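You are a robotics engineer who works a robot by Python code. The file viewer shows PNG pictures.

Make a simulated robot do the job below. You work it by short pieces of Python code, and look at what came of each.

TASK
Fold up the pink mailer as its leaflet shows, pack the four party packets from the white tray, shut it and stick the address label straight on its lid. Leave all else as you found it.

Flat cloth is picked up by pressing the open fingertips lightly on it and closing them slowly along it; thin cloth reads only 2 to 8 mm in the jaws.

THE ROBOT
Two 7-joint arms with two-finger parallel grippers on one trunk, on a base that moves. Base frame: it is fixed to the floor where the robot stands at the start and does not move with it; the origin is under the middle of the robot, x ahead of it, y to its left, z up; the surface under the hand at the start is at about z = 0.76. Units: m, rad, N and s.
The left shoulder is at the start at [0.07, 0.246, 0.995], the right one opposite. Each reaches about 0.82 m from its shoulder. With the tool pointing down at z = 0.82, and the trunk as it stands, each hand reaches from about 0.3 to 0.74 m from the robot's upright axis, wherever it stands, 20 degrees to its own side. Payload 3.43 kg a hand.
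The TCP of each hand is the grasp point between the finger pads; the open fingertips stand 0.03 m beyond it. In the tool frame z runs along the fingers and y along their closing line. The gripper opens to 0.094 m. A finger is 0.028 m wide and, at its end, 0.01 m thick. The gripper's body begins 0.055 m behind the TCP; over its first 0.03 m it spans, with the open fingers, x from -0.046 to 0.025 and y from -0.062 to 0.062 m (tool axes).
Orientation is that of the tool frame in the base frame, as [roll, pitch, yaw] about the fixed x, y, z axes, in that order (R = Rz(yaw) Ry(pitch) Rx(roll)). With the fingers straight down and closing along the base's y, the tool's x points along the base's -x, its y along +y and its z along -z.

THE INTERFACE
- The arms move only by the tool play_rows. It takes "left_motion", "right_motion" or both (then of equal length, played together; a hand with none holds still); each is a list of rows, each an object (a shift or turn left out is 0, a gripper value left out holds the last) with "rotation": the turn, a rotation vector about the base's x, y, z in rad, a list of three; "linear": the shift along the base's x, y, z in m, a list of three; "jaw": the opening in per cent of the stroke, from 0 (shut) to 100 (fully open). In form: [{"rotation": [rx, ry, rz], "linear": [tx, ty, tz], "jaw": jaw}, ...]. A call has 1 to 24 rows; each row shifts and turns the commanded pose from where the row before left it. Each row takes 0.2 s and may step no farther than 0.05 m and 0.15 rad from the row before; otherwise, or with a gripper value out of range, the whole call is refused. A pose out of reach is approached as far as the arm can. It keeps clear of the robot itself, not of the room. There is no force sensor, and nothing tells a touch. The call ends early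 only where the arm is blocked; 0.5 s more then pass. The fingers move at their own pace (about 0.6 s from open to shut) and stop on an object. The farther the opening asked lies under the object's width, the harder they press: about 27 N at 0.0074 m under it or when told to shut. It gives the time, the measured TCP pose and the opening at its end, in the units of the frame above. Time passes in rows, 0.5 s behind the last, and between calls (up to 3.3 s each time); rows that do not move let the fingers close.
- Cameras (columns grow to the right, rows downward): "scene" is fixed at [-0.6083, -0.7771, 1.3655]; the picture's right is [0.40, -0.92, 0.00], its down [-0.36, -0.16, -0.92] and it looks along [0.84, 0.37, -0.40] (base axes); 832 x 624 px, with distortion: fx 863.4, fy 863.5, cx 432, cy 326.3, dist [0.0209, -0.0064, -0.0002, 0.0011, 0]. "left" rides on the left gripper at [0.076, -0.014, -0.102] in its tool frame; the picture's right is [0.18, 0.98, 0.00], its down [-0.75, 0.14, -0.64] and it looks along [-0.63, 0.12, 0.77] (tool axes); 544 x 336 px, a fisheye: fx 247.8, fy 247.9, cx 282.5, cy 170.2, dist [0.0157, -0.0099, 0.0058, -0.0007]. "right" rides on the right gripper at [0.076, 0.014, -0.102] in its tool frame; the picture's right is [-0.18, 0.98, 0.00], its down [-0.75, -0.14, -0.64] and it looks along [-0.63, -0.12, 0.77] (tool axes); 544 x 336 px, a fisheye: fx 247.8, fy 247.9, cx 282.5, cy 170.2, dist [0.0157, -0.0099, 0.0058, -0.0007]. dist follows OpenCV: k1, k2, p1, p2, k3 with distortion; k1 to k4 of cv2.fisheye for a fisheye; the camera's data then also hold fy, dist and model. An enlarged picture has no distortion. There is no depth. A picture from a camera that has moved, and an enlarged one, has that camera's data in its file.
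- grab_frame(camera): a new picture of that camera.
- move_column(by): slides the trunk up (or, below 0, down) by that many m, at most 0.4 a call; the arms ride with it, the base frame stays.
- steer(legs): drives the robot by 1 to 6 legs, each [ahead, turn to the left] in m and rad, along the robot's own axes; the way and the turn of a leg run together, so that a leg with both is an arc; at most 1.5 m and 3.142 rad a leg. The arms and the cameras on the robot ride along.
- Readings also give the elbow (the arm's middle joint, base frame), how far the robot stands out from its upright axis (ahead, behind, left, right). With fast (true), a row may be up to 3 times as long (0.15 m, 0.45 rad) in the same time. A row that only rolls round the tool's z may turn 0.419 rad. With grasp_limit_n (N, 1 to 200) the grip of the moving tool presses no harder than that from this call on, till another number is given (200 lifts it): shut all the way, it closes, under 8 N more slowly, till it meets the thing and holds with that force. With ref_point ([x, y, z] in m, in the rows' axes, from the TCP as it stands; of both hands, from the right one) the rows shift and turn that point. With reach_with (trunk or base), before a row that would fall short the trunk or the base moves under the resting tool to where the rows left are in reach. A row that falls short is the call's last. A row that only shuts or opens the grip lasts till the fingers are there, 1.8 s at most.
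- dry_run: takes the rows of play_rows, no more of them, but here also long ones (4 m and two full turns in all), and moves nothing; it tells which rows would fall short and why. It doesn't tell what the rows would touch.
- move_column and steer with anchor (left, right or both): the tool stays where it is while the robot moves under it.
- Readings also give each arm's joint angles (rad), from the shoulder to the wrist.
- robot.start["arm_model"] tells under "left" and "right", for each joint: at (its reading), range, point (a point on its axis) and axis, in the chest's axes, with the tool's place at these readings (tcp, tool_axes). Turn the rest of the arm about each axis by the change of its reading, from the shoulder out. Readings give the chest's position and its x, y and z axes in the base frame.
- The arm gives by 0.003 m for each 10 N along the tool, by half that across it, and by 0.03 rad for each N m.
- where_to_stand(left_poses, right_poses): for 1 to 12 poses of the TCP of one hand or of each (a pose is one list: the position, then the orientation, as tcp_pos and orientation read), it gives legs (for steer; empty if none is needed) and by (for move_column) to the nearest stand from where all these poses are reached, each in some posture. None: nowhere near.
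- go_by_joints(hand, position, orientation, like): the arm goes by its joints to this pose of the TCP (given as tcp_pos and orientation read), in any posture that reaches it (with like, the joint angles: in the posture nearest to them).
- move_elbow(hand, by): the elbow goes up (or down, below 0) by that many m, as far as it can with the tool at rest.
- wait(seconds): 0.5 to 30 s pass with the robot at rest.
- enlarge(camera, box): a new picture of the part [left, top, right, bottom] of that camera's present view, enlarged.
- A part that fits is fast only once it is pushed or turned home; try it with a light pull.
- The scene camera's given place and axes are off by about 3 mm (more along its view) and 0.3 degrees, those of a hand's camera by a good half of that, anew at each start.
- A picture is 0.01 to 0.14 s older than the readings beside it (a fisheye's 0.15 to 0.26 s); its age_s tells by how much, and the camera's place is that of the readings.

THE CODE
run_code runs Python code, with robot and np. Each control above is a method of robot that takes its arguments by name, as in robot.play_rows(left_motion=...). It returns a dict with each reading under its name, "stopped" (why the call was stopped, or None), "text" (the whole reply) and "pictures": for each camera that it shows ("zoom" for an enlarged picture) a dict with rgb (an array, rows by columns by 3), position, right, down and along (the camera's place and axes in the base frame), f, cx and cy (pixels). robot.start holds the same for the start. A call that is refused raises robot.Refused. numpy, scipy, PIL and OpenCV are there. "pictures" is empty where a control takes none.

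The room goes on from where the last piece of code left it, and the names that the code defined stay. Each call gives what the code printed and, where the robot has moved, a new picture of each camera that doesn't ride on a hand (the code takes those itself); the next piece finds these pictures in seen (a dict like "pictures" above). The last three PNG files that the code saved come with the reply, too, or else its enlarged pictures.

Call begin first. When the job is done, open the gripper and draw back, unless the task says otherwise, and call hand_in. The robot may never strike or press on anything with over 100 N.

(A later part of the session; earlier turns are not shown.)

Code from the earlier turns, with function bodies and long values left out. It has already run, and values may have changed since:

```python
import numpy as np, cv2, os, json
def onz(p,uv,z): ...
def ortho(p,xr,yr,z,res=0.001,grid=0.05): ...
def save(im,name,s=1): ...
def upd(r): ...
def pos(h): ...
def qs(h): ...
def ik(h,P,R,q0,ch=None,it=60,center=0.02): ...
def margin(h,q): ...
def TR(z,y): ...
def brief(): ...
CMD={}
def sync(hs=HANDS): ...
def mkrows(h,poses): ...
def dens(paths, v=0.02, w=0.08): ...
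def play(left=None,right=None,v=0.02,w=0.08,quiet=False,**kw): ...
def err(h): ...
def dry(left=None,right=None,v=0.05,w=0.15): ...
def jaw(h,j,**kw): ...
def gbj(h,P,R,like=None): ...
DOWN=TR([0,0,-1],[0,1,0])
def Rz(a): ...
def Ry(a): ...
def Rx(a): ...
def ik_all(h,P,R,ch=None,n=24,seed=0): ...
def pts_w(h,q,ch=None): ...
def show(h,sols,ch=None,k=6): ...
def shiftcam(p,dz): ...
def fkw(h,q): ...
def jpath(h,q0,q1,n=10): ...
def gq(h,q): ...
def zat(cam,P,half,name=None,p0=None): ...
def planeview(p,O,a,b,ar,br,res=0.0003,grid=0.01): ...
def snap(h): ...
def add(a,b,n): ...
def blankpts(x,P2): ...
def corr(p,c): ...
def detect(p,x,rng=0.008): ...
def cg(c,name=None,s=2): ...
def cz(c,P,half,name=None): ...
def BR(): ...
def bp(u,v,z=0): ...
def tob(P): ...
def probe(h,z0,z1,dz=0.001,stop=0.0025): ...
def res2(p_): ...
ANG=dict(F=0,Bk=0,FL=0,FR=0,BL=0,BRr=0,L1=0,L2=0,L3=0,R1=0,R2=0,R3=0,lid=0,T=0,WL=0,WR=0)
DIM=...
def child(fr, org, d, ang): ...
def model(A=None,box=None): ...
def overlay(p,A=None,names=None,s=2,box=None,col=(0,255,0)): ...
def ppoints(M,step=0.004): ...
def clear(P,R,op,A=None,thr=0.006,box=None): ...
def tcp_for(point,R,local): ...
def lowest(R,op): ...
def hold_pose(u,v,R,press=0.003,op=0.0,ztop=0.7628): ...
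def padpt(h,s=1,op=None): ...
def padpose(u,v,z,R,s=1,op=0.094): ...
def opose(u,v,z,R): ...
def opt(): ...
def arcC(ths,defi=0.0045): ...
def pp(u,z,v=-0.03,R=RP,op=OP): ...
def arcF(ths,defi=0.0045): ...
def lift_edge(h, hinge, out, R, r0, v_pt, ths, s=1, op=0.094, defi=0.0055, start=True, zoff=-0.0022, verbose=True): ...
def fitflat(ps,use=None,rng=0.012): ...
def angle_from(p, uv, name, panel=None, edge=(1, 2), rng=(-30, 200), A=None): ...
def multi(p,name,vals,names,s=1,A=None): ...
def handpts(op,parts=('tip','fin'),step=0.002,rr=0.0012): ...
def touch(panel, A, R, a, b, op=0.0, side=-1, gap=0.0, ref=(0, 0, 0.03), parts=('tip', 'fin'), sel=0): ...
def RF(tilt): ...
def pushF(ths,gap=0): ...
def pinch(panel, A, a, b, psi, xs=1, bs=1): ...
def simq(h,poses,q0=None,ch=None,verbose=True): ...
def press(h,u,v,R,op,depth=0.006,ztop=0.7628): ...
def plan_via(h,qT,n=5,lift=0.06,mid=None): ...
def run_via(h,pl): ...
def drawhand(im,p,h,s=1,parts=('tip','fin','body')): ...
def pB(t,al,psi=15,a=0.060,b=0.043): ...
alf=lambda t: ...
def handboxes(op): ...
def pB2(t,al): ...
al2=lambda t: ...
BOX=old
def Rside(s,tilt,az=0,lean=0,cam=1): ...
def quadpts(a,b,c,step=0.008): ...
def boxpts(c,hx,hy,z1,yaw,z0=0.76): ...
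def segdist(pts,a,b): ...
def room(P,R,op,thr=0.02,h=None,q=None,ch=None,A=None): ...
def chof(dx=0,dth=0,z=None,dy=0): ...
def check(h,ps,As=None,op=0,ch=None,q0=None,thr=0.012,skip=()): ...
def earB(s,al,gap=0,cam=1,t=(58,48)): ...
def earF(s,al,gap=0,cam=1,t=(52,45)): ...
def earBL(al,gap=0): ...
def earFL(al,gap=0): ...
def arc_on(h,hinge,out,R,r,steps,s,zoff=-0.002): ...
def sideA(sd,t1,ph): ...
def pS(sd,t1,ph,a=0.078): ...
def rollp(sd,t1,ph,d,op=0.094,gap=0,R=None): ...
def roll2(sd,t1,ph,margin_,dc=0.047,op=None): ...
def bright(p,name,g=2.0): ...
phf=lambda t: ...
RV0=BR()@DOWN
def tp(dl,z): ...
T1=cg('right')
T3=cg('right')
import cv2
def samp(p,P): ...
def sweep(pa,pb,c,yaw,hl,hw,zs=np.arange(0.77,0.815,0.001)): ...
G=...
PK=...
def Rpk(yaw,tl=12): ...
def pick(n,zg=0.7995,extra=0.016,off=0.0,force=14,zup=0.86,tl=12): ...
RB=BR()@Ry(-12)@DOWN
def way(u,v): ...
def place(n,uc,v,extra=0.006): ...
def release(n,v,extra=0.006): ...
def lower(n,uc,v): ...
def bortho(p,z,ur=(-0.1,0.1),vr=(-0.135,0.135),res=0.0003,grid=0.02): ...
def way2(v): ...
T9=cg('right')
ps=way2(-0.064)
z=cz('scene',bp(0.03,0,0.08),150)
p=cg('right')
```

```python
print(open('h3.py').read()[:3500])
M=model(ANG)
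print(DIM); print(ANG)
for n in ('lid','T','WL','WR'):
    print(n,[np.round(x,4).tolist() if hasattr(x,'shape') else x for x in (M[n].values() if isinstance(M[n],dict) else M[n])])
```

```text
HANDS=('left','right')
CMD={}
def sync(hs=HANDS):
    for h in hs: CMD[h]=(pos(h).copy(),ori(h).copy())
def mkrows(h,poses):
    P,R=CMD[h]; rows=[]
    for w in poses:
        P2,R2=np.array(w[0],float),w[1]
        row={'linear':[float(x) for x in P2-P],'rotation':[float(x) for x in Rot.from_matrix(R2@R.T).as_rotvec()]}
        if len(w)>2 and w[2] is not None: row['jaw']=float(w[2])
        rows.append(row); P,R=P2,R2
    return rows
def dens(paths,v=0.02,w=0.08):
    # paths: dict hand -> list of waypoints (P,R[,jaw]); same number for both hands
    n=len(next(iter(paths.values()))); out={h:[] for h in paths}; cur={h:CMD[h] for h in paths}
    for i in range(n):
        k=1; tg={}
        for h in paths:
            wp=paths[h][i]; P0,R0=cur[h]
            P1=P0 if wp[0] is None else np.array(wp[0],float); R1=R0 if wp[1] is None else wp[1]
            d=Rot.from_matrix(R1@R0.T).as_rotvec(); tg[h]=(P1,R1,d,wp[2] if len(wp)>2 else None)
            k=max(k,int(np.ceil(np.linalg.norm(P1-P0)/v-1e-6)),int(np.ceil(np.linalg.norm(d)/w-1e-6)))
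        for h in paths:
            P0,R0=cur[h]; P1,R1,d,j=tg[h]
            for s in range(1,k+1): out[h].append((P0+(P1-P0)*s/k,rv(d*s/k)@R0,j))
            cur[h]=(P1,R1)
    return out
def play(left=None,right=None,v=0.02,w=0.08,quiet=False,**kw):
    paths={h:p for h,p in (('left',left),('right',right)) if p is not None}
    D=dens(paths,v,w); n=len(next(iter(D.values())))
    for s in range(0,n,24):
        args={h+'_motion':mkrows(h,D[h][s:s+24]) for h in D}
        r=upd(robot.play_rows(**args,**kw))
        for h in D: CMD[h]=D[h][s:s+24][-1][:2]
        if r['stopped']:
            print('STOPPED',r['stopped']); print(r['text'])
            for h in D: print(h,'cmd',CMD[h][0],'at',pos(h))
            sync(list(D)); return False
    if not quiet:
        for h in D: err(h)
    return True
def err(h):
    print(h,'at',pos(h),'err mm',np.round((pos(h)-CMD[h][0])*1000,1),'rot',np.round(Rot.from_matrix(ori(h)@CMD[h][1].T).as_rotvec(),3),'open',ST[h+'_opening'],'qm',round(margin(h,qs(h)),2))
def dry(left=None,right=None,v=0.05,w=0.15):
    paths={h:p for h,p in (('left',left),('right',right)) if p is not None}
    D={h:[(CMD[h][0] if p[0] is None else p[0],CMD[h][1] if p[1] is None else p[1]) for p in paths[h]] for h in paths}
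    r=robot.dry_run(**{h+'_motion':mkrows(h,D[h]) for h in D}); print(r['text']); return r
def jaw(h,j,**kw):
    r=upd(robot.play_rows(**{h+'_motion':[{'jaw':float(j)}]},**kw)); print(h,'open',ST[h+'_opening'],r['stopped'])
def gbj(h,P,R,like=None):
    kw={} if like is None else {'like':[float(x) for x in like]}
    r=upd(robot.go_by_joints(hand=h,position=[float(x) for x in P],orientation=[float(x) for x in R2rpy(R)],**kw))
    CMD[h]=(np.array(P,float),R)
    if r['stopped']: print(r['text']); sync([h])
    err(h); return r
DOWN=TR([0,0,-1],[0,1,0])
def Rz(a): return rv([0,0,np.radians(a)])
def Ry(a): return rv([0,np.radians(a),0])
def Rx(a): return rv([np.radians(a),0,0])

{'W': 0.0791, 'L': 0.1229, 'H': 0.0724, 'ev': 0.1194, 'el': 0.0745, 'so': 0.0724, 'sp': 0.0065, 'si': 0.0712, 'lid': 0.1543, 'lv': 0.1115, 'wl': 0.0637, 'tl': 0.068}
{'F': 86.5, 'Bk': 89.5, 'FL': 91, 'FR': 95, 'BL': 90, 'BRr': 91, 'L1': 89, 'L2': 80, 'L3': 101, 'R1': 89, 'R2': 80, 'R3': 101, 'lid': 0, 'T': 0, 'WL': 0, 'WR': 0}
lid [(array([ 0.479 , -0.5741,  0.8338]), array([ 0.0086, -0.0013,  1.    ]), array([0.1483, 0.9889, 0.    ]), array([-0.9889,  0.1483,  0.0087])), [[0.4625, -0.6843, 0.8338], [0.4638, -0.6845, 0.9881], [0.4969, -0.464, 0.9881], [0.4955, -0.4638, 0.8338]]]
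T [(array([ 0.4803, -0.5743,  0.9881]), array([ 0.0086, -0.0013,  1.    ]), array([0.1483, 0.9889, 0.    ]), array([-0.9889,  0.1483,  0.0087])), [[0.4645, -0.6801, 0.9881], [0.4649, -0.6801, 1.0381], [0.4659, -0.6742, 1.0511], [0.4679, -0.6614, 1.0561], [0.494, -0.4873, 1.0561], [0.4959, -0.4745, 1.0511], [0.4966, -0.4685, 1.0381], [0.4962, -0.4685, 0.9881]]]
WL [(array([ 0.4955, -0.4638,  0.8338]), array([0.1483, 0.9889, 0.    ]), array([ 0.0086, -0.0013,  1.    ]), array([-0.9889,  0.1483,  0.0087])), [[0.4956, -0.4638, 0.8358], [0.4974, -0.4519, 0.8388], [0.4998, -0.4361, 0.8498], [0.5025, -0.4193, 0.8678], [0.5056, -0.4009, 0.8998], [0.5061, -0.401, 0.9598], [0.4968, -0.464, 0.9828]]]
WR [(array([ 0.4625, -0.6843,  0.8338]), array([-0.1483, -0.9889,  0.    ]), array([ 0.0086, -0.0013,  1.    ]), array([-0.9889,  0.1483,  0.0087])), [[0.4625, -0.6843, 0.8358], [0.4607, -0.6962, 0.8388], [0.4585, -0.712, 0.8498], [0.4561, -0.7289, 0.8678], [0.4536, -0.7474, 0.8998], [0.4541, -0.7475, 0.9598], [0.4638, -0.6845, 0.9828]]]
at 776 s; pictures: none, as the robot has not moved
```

```python
play(right=[(bp(-0.005,-0.12,0.14),RV0,100),(bp(0.0,-0.26,0.15),RV0)],v=0.035,grasp_limit_n=200)
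jaw('right',0)
def boxviews(pts=None,half=22,names=None,A=None,cam='scene',name='a.png'):
    pts=pts or [(-0.08,0.122,0.036),(-0.08,-0.122,0.036),(0.08,-0.122,0.06),(0.08,-0.14,0.215)]
    ims=[cv2.resize(overlay(cz(cam,bp(*P),half),A,names,1),(560,420),interpolation=cv2.INTER_AREA) for P in pts]
    save(np.vstack([np.hstack(ims[:2]),np.hstack(ims[2:])]),name,1)
boxviews(half=42,names=['F','L1','R1','Bk','lid','T','WR','WL'])
def Rb(z,y): return BR()@TR(z,y)
def sd(a): return np.sin(np.radians(a))
def cd(a): return np.cos(np.radians(a))
for ys in (1,-1):
    R=Rb([0,sd(35),-cd(35)],[ys,0,0]); print('right y',ys)
    ps=[touch('WR',{'WR':t},R,0.045,0.095) for t in (0,45,100)]
    show('right',[q for q in ik_all('right',*ps[0]) if q[5]<0],k=2)
for ys in (1,-1):
    R=Rb([0,-sd(15),-cd(15)],[ys,0,0]); print('left y',ys)
    show('left',[q for q in ik_all('left',bp(0.0809,0.04,0.292),R) if q[5]<0],k=2)
brief()
```

```text
right at [ 0.3604 -0.8185  0.9131] err mm [-1.2  0.9  1.7] rot [ 0.004 -0.009  0.003] open 0.0935 qm 0.37
right open 0.0 None
right y 1
   [ 2.16  0.58  0.28  1.75  0.2  -0.78  1.36] m 0.76 elb [ 0.24 -0.89  1.36]
   [ 2.2   0.45  0.17  1.75  0.48 -0.8   1.17] m 0.76 elb [ 0.26 -0.86  1.38]
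right y -1
   [ 2.06  0.78  0.5   1.75 -0.19 -0.83 -1.48] m 0.76 elb [ 0.21 -0.92  1.33]
   [ 1.93  0.9   0.7   1.75 -0.42 -0.91 -1.29] m 0.76 elb [ 0.19 -0.94  1.29]
left y 1
   [ 1.89  0.55  1.22  1.99 -1.04 -1.23  0.29] m 0.52 elb [ 0.5  -0.16  1.32]
   [ 1.26  0.56  1.85  1.99 -1.18 -1.83  0.53] m 0.52 elb [ 0.5  -0.16  1.17]
left y -1
   [ 1.72  0.59  1.4   1.99 -1.1  -1.39 -2.77] m 0.23 elb [ 0.51 -0.15  1.28]
   [ 2.71 -0.27  0.42  1.99  0.68 -0.63  1.96] m 0.13 elb [ 0.33 -0.33  1.49]
left [0.4622 0.1203 0.9808] z [-0.    0.01 -1.  ] y [-0.17  0.98  0.01] open 0.0941 q [ 2.02  2.36  1.21  1.9  -1.22 -2.02  0.74] elb [0.13 0.05 1.15]
right [ 0.3614 -0.819   0.9118] z [ 0. -0. -1.] y [ 0.15  0.99 -0.  ] open 0.0 q [ 2.27  0.88  0.26  2.14 -1.32 -0.87  1.03] elb [ 0.16 -0.94  1.35]
t 779.2 base [0.0792, -0.4174, -0.31] chest [0.0799, -0.4193, 1.2473] stopped None
at 779 s; pictures: scene, a.png
```

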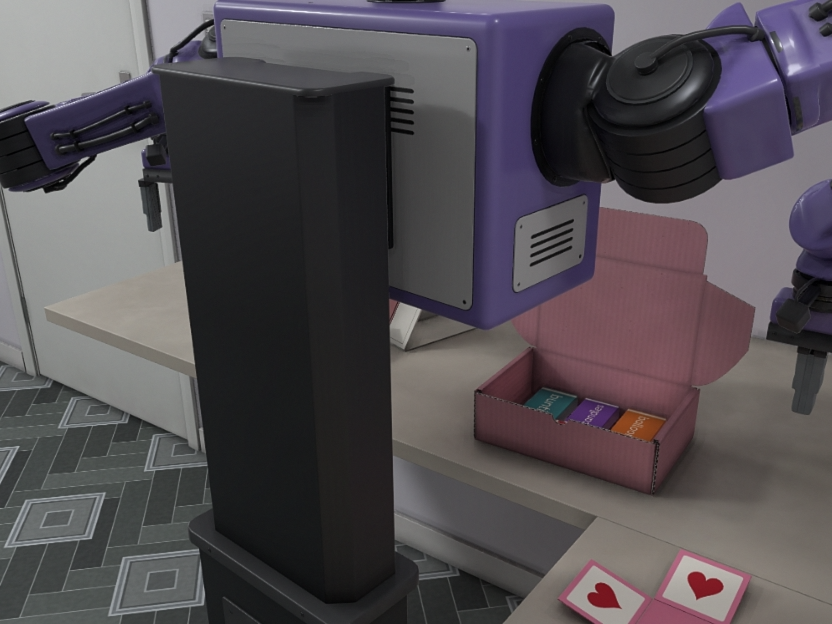

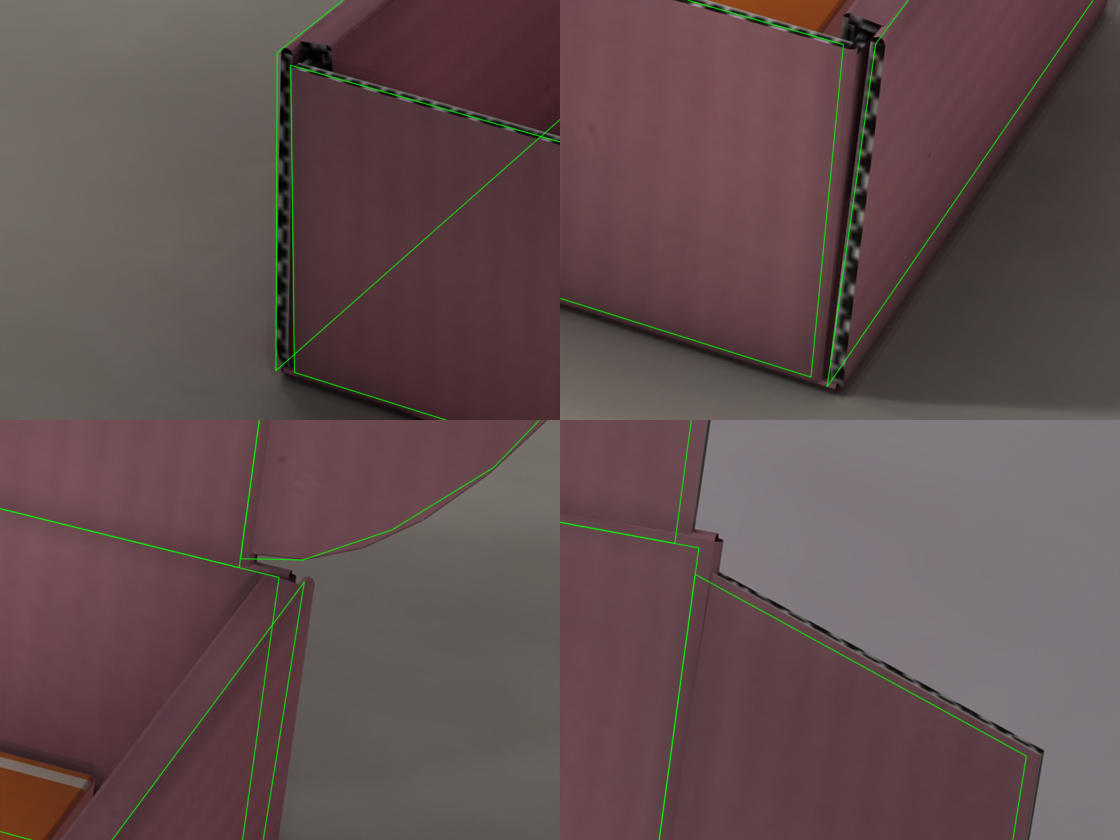

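```python
BOX['c']=bp(0,-0.0013,0)
RLP=Rb([0,-sd(15),-cd(15)],[1,0,0])
Pp=bp(0.082,0.04,0.290)
ps=[(np.array([0.54,0.0,1.02]),Rz(-20)@DOWN),(np.array([0.57,-0.2,1.08]),Rz(-55)@DOWN),(np.array([0.53,-0.40,1.11]),Rz(-90)@Ry(-8)@DOWN),(Pp-RLP[:,2]*0.06,RLP)]
check('left',ps+[(Pp,RLP)],op=0.05)
dry(left=ps)
```

```text
0 None [0.055 0.578 0.259] q [ 2.07  2.06  1.12  2.03 -1.08 -2.06  0.67] m 0.48  [] []
1 None [0.114 0.385 0.319] q [ 2.12  1.51  1.08  2.16 -0.88 -1.95  0.63] m 0.36  [] []
2 None [0.104 0.181 0.349] q [ 2.07  0.95  1.19  2.13 -0.83 -1.57  0.31] m 0.38  [] []
3 None [0.082 0.056 0.348] q [ 1.97  0.62  1.3   2.01 -0.88 -1.36  0.29] m 0.5  [] []
4 None [0.082 0.04  0.29 ] q [ 1.86  0.55  1.24  1.98 -1.05 -1.24  0.3 ] m 0.53  [] []
every row is in reach
at 779 s; pictures: scene
```

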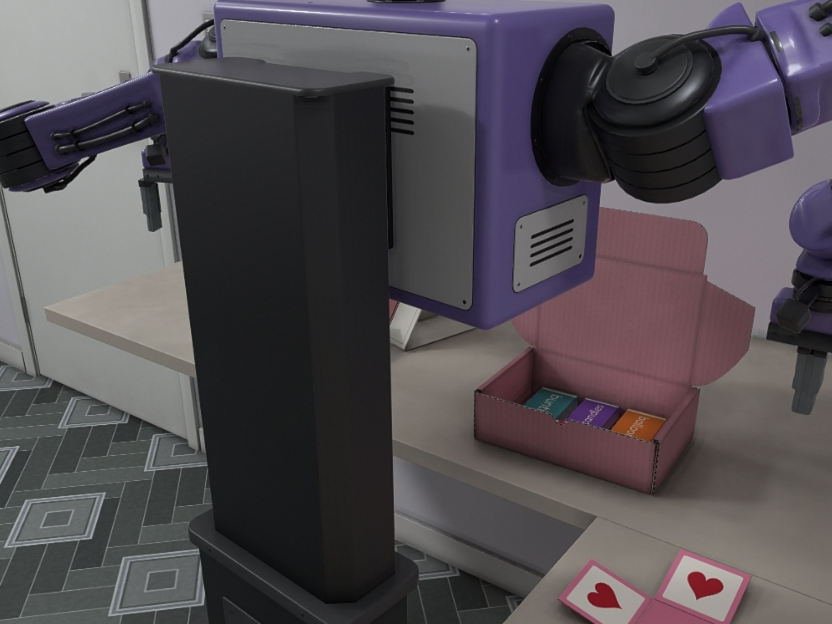

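```python
play(left=[(ps[0][0],ps[0][1],55)]+ps[1:],v=0.035,w=0.12)
robot.wait(seconds=0.6); p=cg('left'); save(overlay(p,ANG,['lid','T','WL','WR','Bk','F'],2),'a.png',1)
save(multi(p,'lid',[-3,0,3],['T'],2),'b.png',1)
```

```text
left at [ 0.4881 -0.5209  1.1076] err mm [-1.2 -0.1 -1.8] rot [ 0.001  0.    -0.001] open 0.0518 qm 0.49
at 785 s; pictures: scene, a.png, b.png
```

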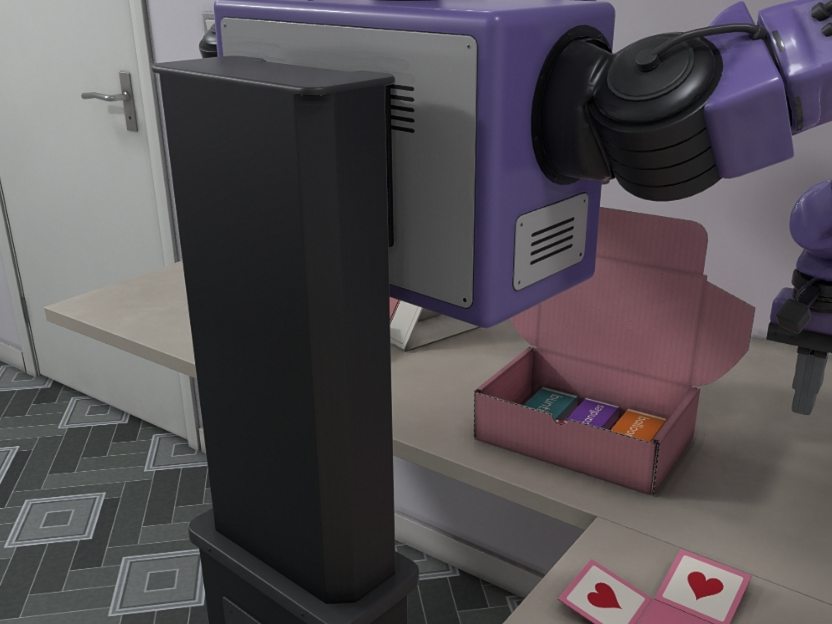

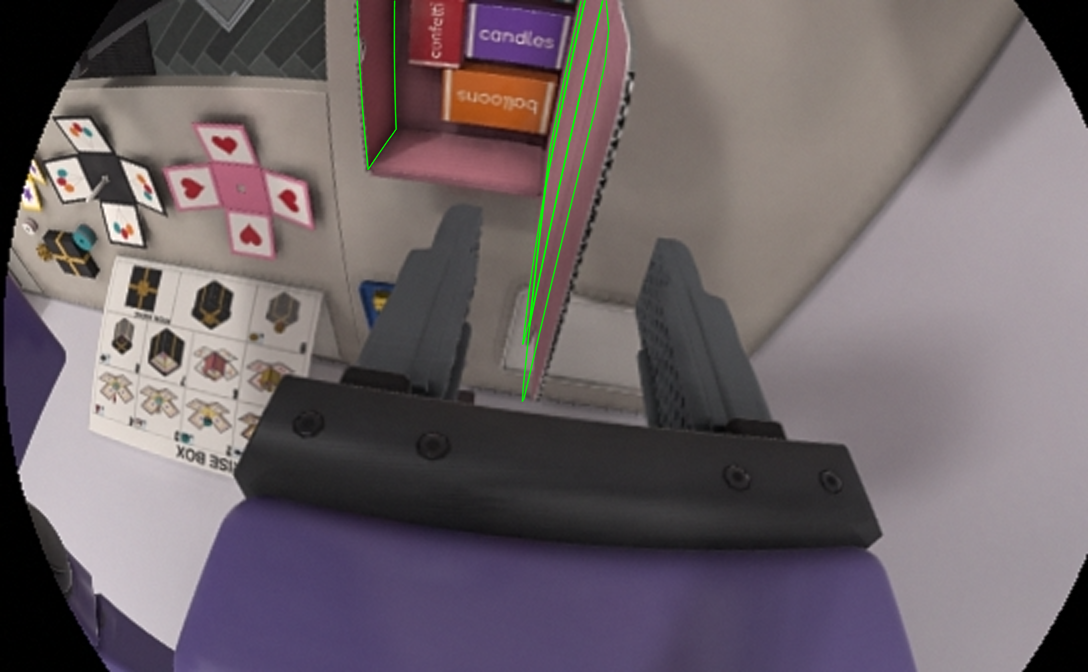

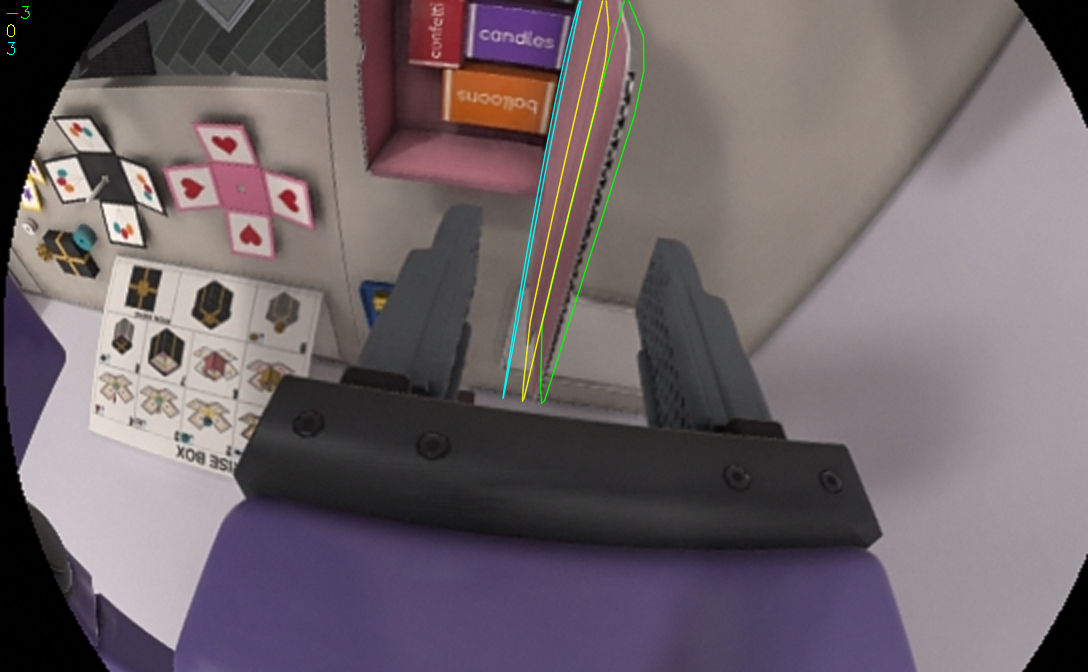

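```python
ANG['lid']=-2
RLP=BR()@Ry(2.5)@TR([0,-sd(15),-cd(15)],[1,0,0])
fr=model()['T'][0]; Pp=fr[0]+fr[1]*0.071+fr[2]*0.04; print(tob(Pp))
play(left=[(Pp,RLP,40)],v=0.015)
jaw('left',12); jaw('left',0); upd(robot.wait(seconds=0.5)); err('left')
RW=Rb([0,sd(38),-cd(38)],[1,0,0])
ths=[0,15,30,45,60,75,90,100]
pw=[touch('WR',{'WR':t},RW,0.042,0.095) for t in ths]
pre=(pw[0][0]+BR()@[0.025,-0.0,0],RW)
check('right',[pre]+pw,[{'WR':0}]+[{'WR':t} for t in ths],op=0.0)
```

```text
[0.0896 0.04   0.2975]
left at [ 0.4939 -0.5365  1.0587] err mm [-0.6  0.8 -0.2] rot [ 0.001 -0.005 -0.002] open 0.0379 qm 0.57
left open 0.0111 None
left open 0.0064 None
left at [ 0.494  -0.5363  1.0586] err mm [-0.5  1.  -0.3] rot [-0.006  0.004 -0.002] open 0.0064 qm 0.57
0 {'WR': 0} [ 0.128 -0.172  0.19 ] q [ 1.94  0.75  0.6   1.6  -0.09 -0.92  1.62] m 0.91  [] []
1 {'WR': 0} [ 0.103 -0.172  0.19 ] q [ 2.    0.8   0.55  1.71 -0.14 -0.87  1.62] m 0.81  ['WR:fin:0.6'] []
2 {'WR': 15} [ 0.088 -0.175  0.191] q [ 2.03  0.84  0.51  1.77 -0.17 -0.84  1.62] m 0.75  ['WR:fin:0.4'] []
3 {'WR': 30} [ 0.077 -0.175  0.191] q [ 2.06  0.86  0.49  1.81 -0.2  -0.82  1.62] m 0.7  ['WR:tip:0.3'] []
4 {'WR': 45} [ 0.066 -0.171  0.192] q [ 2.09  0.88  0.46  1.86 -0.22 -0.8   1.62] m 0.65  ['WR:tip:0.2'] []
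5 {'WR': 60} [ 0.055 -0.165  0.192] q [ 2.12  0.88  0.44  1.91 -0.25 -0.76  1.63] m 0.6  ['WR:tip:0.2'] []
6 {'WR': 75} [ 0.047 -0.154  0.193] q [ 2.13  0.88  0.43  1.95 -0.27 -0.72  1.64] m 0.56  ['WR:tip:0.1'] []
7 {'WR': 90} [ 0.042 -0.141  0.193] q [ 2.13  0.86  0.43  1.99 -0.28 -0.67  1.65] m 0.53  ['WR:tip:-0.2'] []
8 {'WR': 100} [ 0.04  -0.135  0.193] q [ 2.13  0.85  0.43  2.   -0.28 -0.65  1.66] m 0.51  ['WR:tip:0.4'] []
at 788 s; pictures: scene
```

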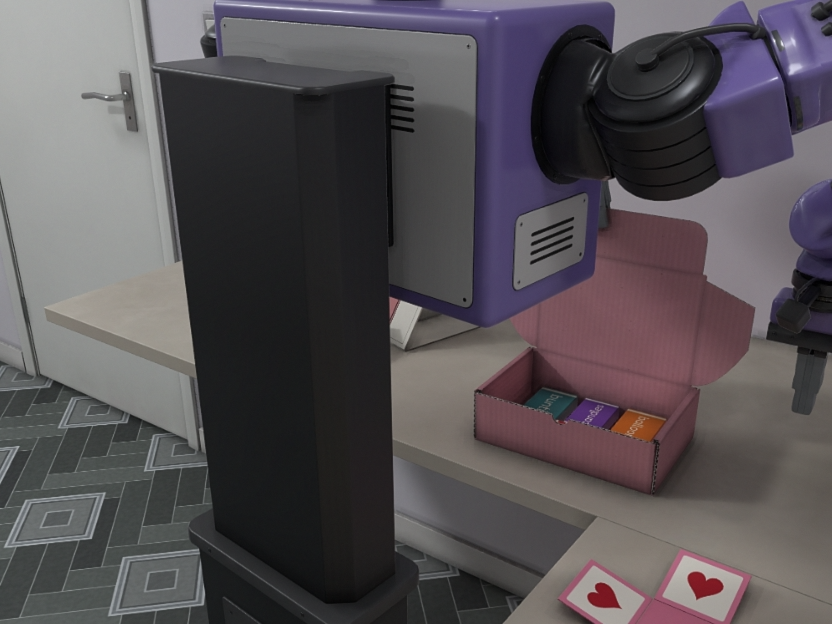

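```python
jaw('left',15); Pp=Pp+fr[1]*0.006; play(left=[(Pp,RLP,15)],v=0.01); jaw('left',0); upd(robot.wait(seconds=0.5)); err('left')
via=[(bp(0.06,-0.28,0.17),Rz(-45)@BR()@Rx(0)@DOWN),(bp(0.135,-0.24,0.19),RW),pre]
check('right',via,op=0)
play(right=via,v=0.03,w=0.12)
robot.wait(seconds=0.6); p=cg('right'); save(overlay(p,ANG,['lid','T','WL','WR','Bk','F'],2),'a.png',1)
z=cz('scene',bp(0.07,-0.12,0.17),110); save(overlay(z,ANG,['lid','T','WR','R1'],1),'b.png',1)
```

```text
left open 0.0142 None
left at [ 0.4935 -0.5367  1.0657] err mm [-1.2  0.6  0.8] rot [-0.006  0.004 -0.002] open 0.0142 qm 0.57
left open 0.0015 None
left at [ 0.4938 -0.5368  1.0662] err mm [-0.9  0.5  1.3] rot [-0.003  0.002 -0.003] open 0.0015 qm 0.57
0 None [ 0.06 -0.28  0.17] q [ 2.23  0.77  0.32  1.92 -1.04 -0.88  1.58] m 0.59  [] []
1 None [ 0.135 -0.24   0.19 ] q [ 1.88  0.85  0.65  1.45 -0.09 -1.12  1.6 ] m 1.06  [] []
2 None [ 0.128 -0.172  0.19 ] q [ 1.91  0.78  0.65  1.6  -0.16 -0.93  1.67] m 0.91  [] []
right at [ 0.4998 -0.7521  0.9526] err mm [-1.2  0.5  1.1] rot [-0.001  0.001  0.002] open 0.0 qm 0.91
at 795 s; pictures: scene, a.png, b.png
```

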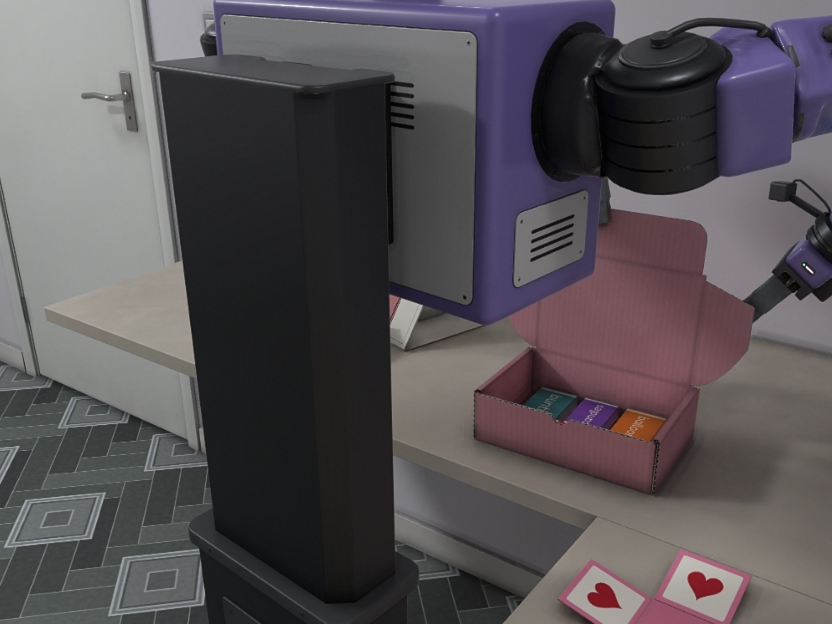

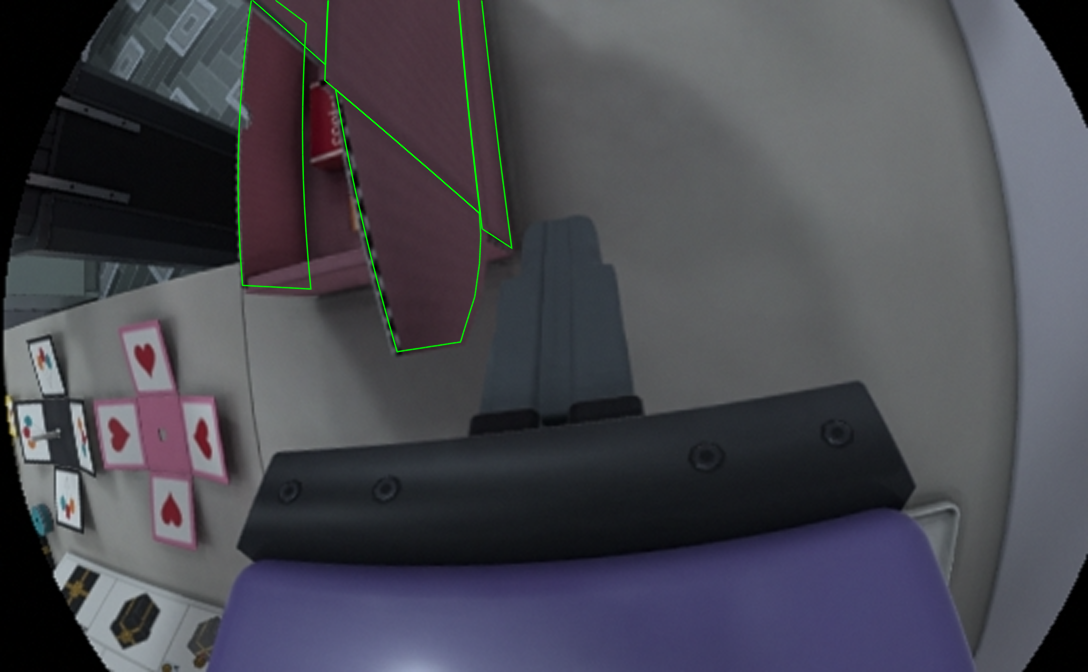

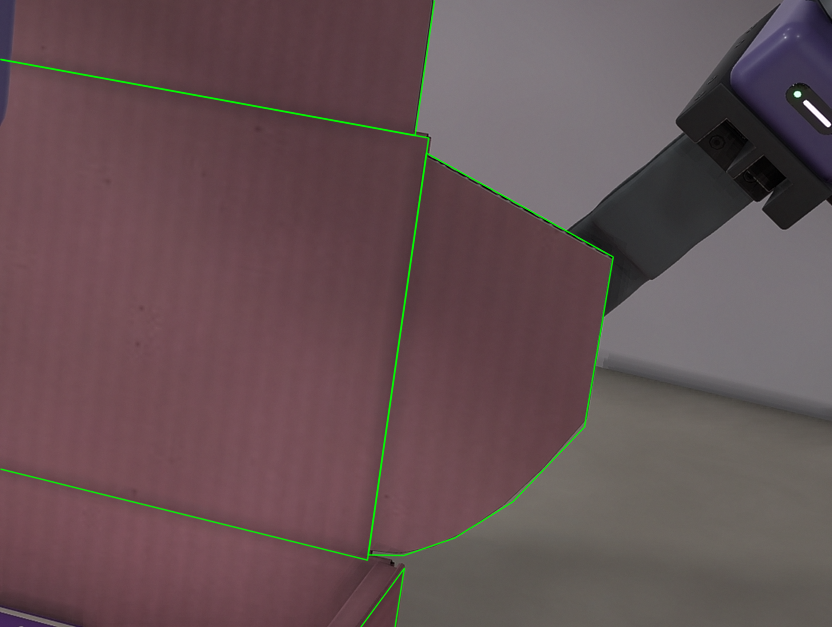

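```python
play(right=pw[:5],v=0.007)
robot.wait(seconds=0.5); p=cg('right'); save(overlay(p,{'WR':60},['lid','T','WL','WR','Bk','F'],2),'a.png',1)
z=cz('scene',bp(0.03,-0.08,0.12),140); save(overlay(z,{'WR':60},['lid','T','WR','R1','F'],1),'b.png',1)
```

```text
right at [ 0.4306 -0.7345  0.9536] err mm [ 0.3 -0.   0. ] rot [ 0.001 -0.004 -0.003] open 0.0 qm 0.6
at 799 s; pictures: scene, a.png, b.png
```

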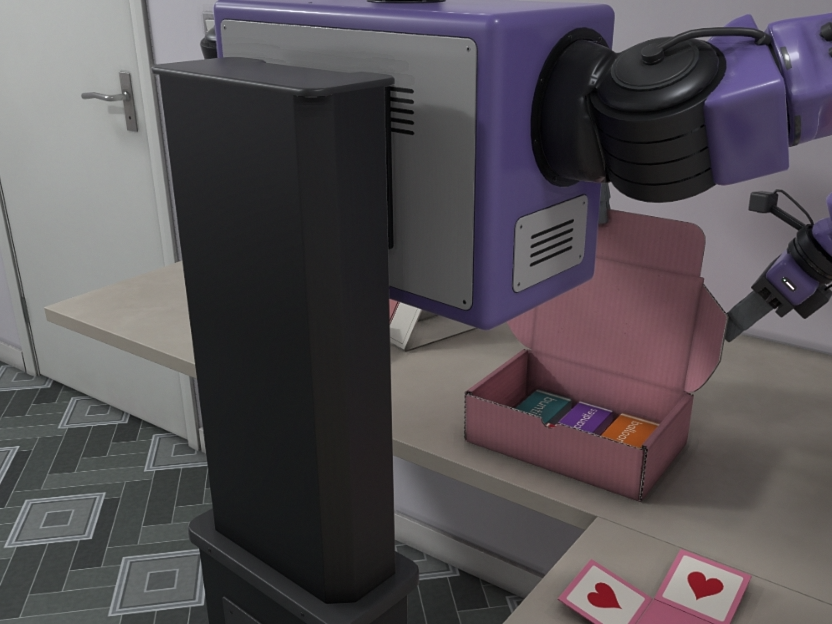

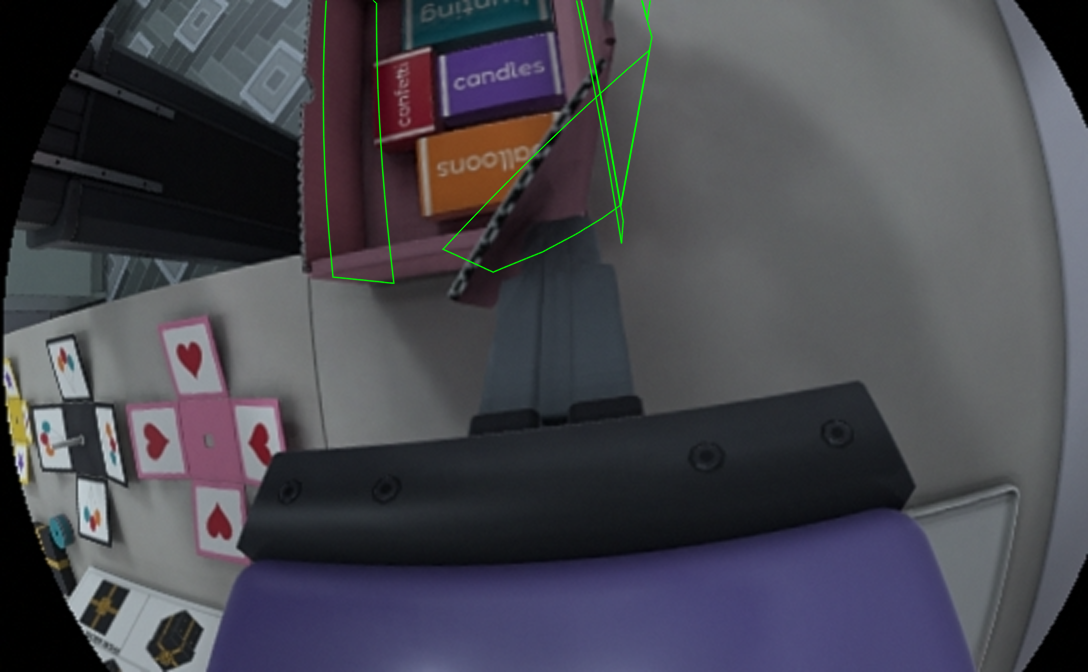

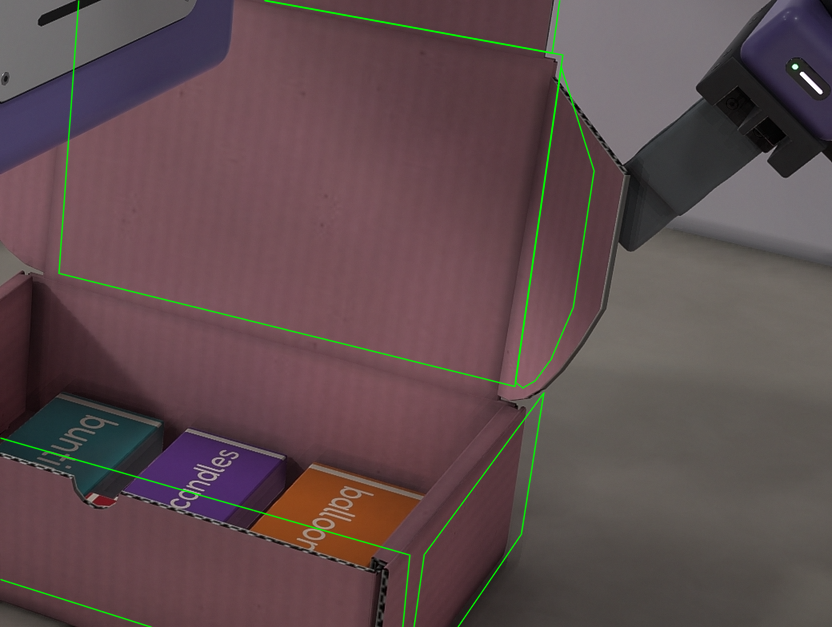

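```python
play(right=[(bp(0.085,-0.20,0.192),RW),(bp(0.09,-0.235,0.2),RW)],v=0.012)
jaw('left',45)
play(left=[(Pp-RLP[:,2]*0.05,RLP)],v=0.015)
robot.wait(seconds=0.6)
# edge-based box fit
def edgefit(pics,edges,A=None,free=('x','y','yaw'),rng=0.008,it=3,verbose=True):
    A=dict(ANG,**(A or {})); box={'c':np.array(BOX['c'],float).copy(),'yaw':BOX['yaw']}
    def setp(x):
        b={'c':box['c'].copy(),'yaw':box['yaw']}; a=dict(A)
        for n,v in zip(free,x):
            if n=='x': b['c'][0]+=v*1e-3
            elif n=='y': b['c'][1]+=v*1e-3
            elif n=='yaw': b['yaw']+=v
            else: a[n]+=v
        return a,b
    return setp
p=cg('left'); save(overlay(p,ANG,['lid','T','WL','WR','Bk','F'],2),'b.png',1); PLa=p
SC=[cz('scene',bp(*P),42) for P in [(-0.095,0.122,0.036),(-0.095,-0.122,0.036),(0.065,-0.122,0.05),(0.07,-0.14,0.215)]]
save(np.vstack([np.hstack([z['rgb'] for z in SC[:2]]),np.hstack([z['rgb'] for z in SC[2:]])]),'a.png',1); print(SC[0]['rgb'].shape)
```

```text
right at [ 0.4529 -0.8103  0.9626] err mm [-1.2 -1.   1.2] rot [0.002 0.    0.002] open 0.0 qm 0.83
left open 0.0416 None
left at [ 0.4979 -0.5234  1.1134] err mm [-0.8  1.4  0.3] rot [-0.002  0.003 -0.002] open 0.0416 qm 0.56
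(627, 832, 3)
at 803 s; pictures: scene, b.png, a.png
```

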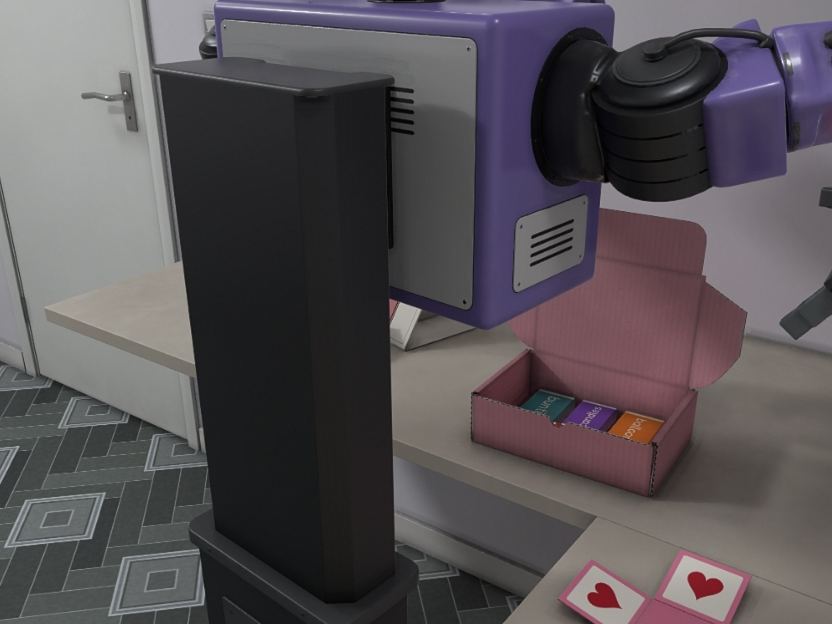

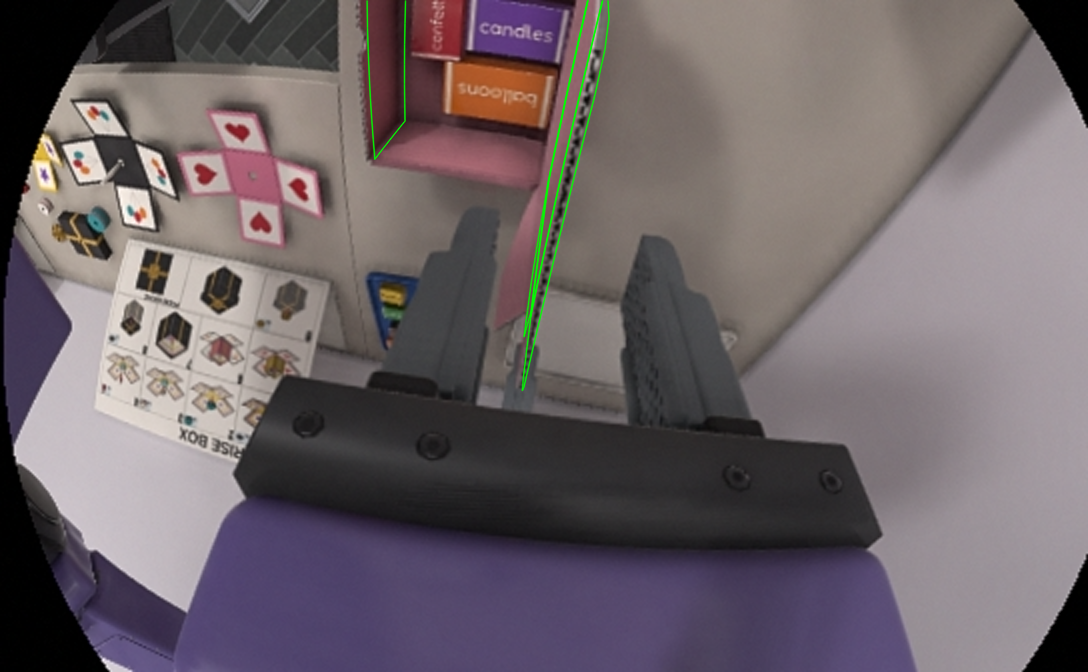

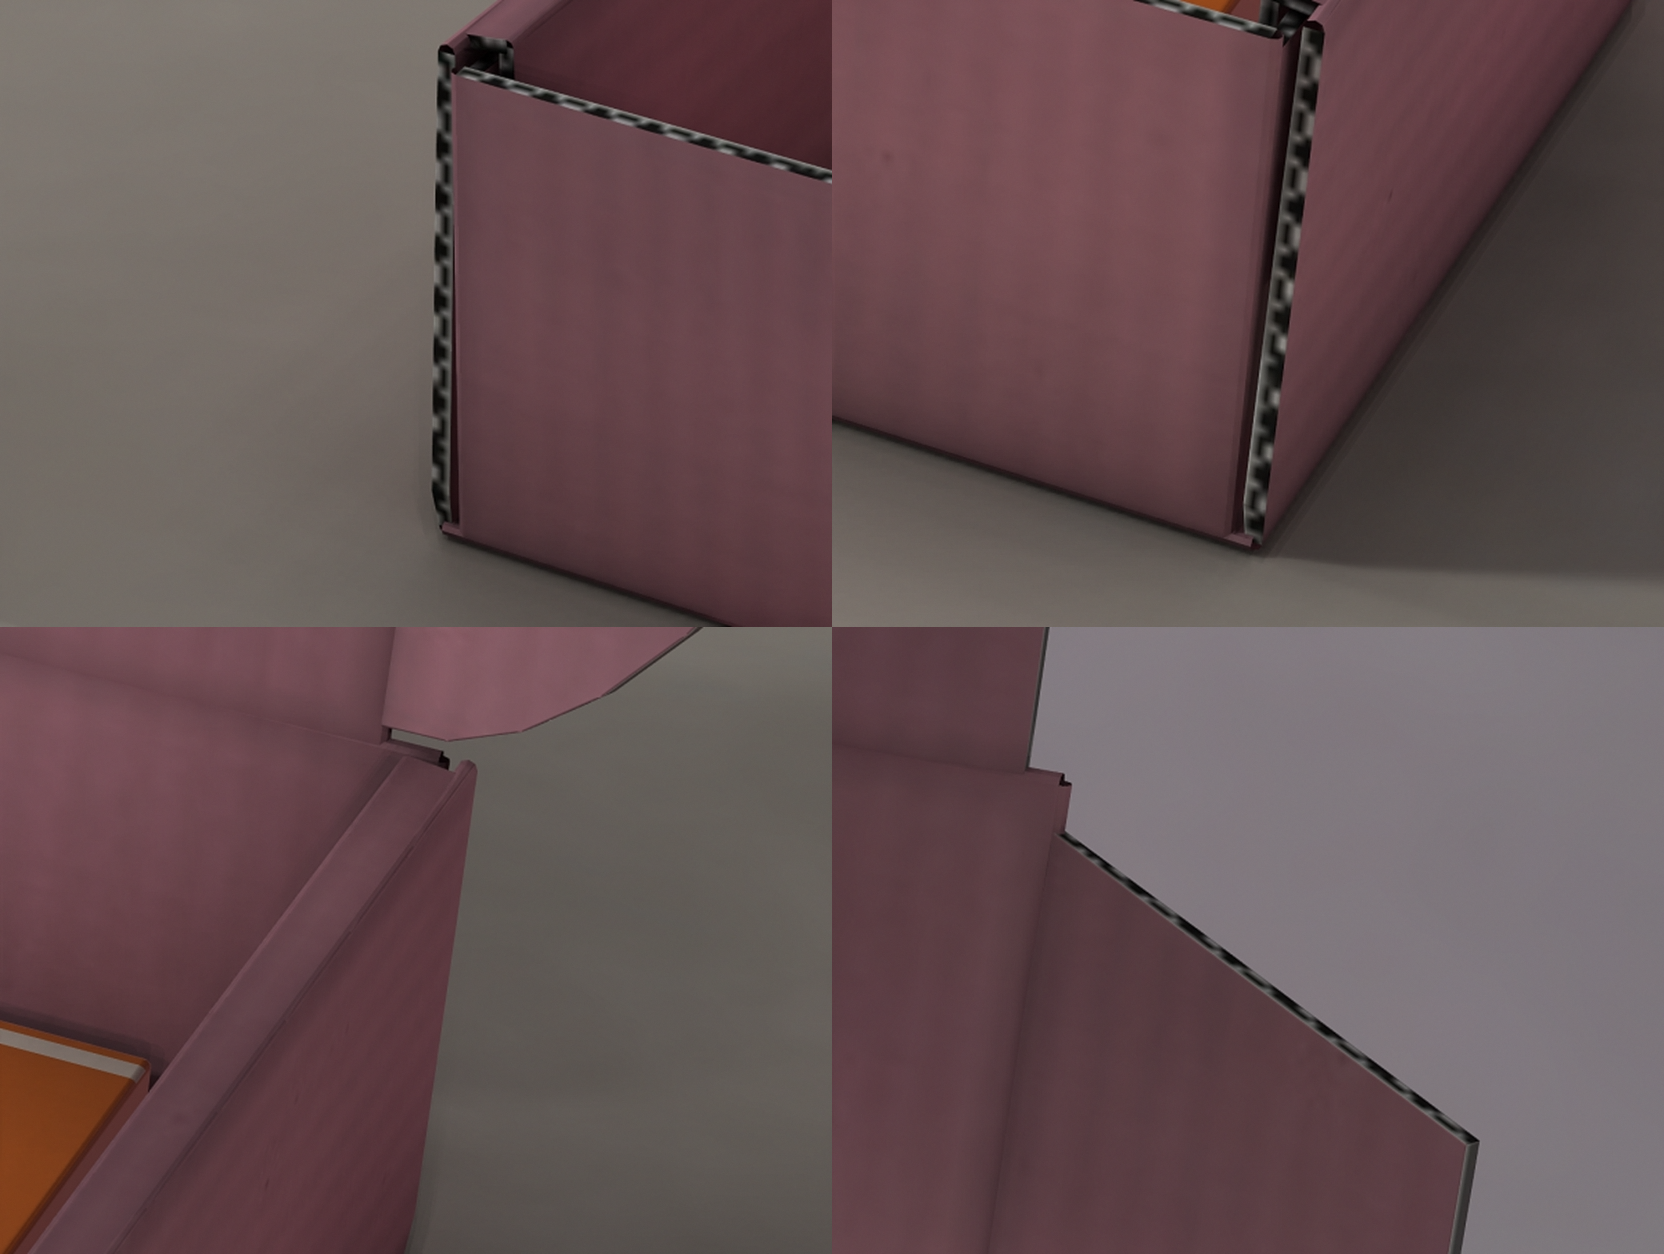

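```python
TPL=[]
for z,(x,y) in zip(SC[:2],[(443,533),(423,548)]):
    TPL.append(dict(t=z['rgb'][y-70:y+30,x-50:x+50].copy(),o=(50,70),P=onz(z,np.array([[x,y]],float),0.7605)[0]))
    print(tob(TPL[-1]['P']))
# calibration from the earlier zooms (box then at the present model pose)
old=dict(BOX)
for P,(x,y) in zip([(-0.08,0.1233,0.036),(-0.08,-0.1207,0.036)],[(283,374),(278,389)]):
    z=cz('scene',bp(*P),42); print('earlier',tob(onz(z,np.array([[x*832/560,y*627/420]]),0.7605)[0]))
```

```text
[-0.087   0.1229 -0.0009]
[-0.0856 -0.1231 -0.0009]
earlier [-0.0795  0.123  -0.0009]
earlier [-0.0788 -0.1232 -0.0009]
at 803 s; pictures: 1112_zoom.png, 1114_zoom.png
```

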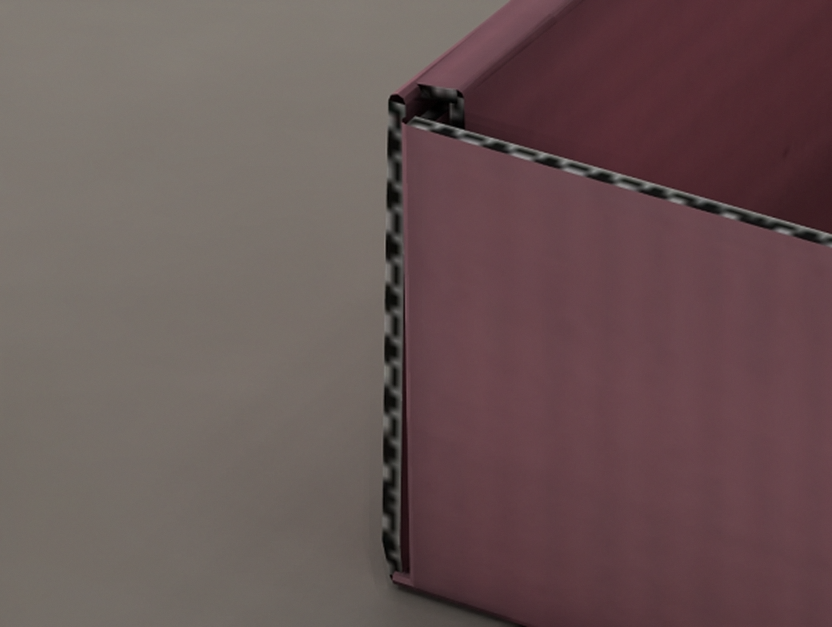

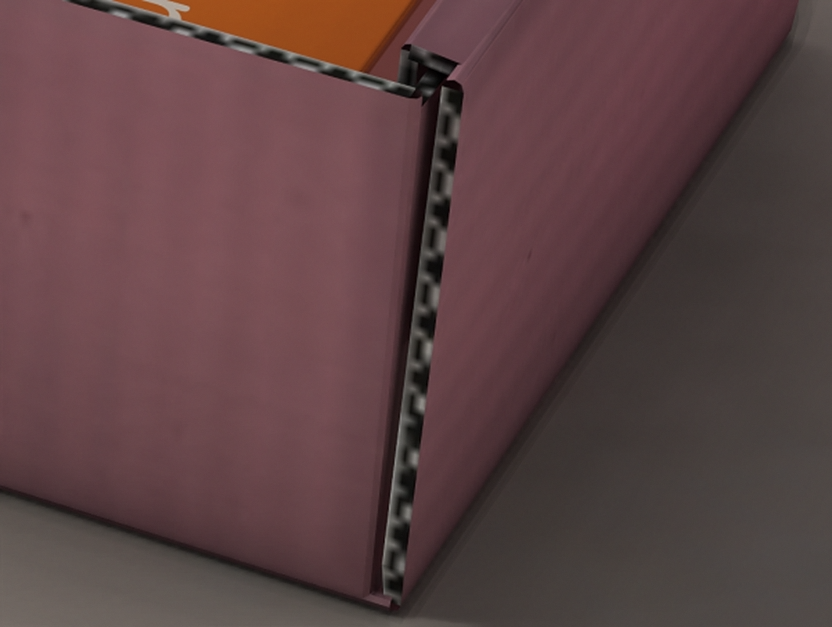

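```python
FL_=[np.array([-0.0792,0.1231,-0.0009]),np.array([-0.0792,-0.1231,-0.0009])]
def trackbox(update=True):
    X=[];sc=[]
    for T,L in zip(TPL,FL_):
        z=cz('scene',bp(*L)+[0,0,0.012],42)
        r=cv2.matchTemplate(z['rgb'].astype(np.float32),T['t'].astype(np.float32),cv2.TM_CCOEFF_NORMED); _,m,_,loc=cv2.minMaxLoc(r)
        X.append(onz(z,np.array([[loc[0]+T['o'][0],loc[1]+T['o'][1]]],float),0.7605)[0]); sc.append(round(m,2))
    d=X[0]-X[1]; yaw=np.degrees(np.arctan2(-d[0],d[1])); c=(X[0]+X[1])/2+Rz(yaw)@[0.0792,0,0]; c[2]=0.7614
    print('box shift mm',(tob(c)[:2]*1000).round(1),'dyaw',round(yaw-BOX['yaw'],2),'len',round(np.linalg.norm(d),4),'match',sc,'->',c.round(4),round(yaw,2))
    if update and min(sc)>0.75 and abs(np.linalg.norm(d)-0.2462)<0.002: BOX['c']=c; BOX['yaw']=yaw
trackbox()
ANG['WR']=20
z=cz('scene',bp(0.03,-0.08,0.15),130); save(multi(z,'WR',[15,20,25],['WR','lid']),'b.png',1)
RH=BR()@Ry(-7)@DOWN
Ph=hold_pose(0.028,0.004,RH,0.0,0.015,0.7843); print(Ph, tob(Ph[0]) if isinstance(Ph,tuple) else tob(Ph))
ps=[(bp(0.03,0.09,0.35),BR()@Rz(-70)@DOWN),(bp(-0.0,0.10,0.28),BR()@Rz(-40)@DOWN),(bp(-0.005,0.05,0.18),BR()@Ry(-4)@DOWN),(bp(0.025,0.004,0.08),RH),(bp(0.038,0.004,0.055),RH)]
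check('left',ps,op=0.015)
```

```text
box shift mm [-7.   0.4] dyaw 0.32 len 0.2462 match [0.99, 0.99] -> [ 0.3931 -0.5621  0.7614] -8.2
[ 0.4178 -0.5616  0.8158] [0.0243 0.004  0.0544]
0 None [0.03 0.09 0.35] q [ 2.16  0.54  1.21  2.15 -0.71 -1.53  0.85] m 0.36  [] []
1 None [-0.    0.1   0.28] q [ 2.17  0.47  1.03  2.28 -0.94 -1.26  1.4 ] m 0.24  [] []
2 None [-0.005  0.05   0.18 ] q [ 2.06  0.07  0.86  2.1  -1.24 -0.94  2.25] m 0.41  [] []
3 None [0.025 0.004 0.08 ] q [ 1.79 -0.16  0.74  1.74 -1.39 -0.86  2.26] m 0.24  [] []
4 None [0.038 0.004 0.055] q [ 1.71 -0.16  0.7   1.65 -1.41 -0.84  2.21] m 0.24  ['lid:side:4.1'] ['mailer:arm:11']
at 803 s; pictures: b.png
```

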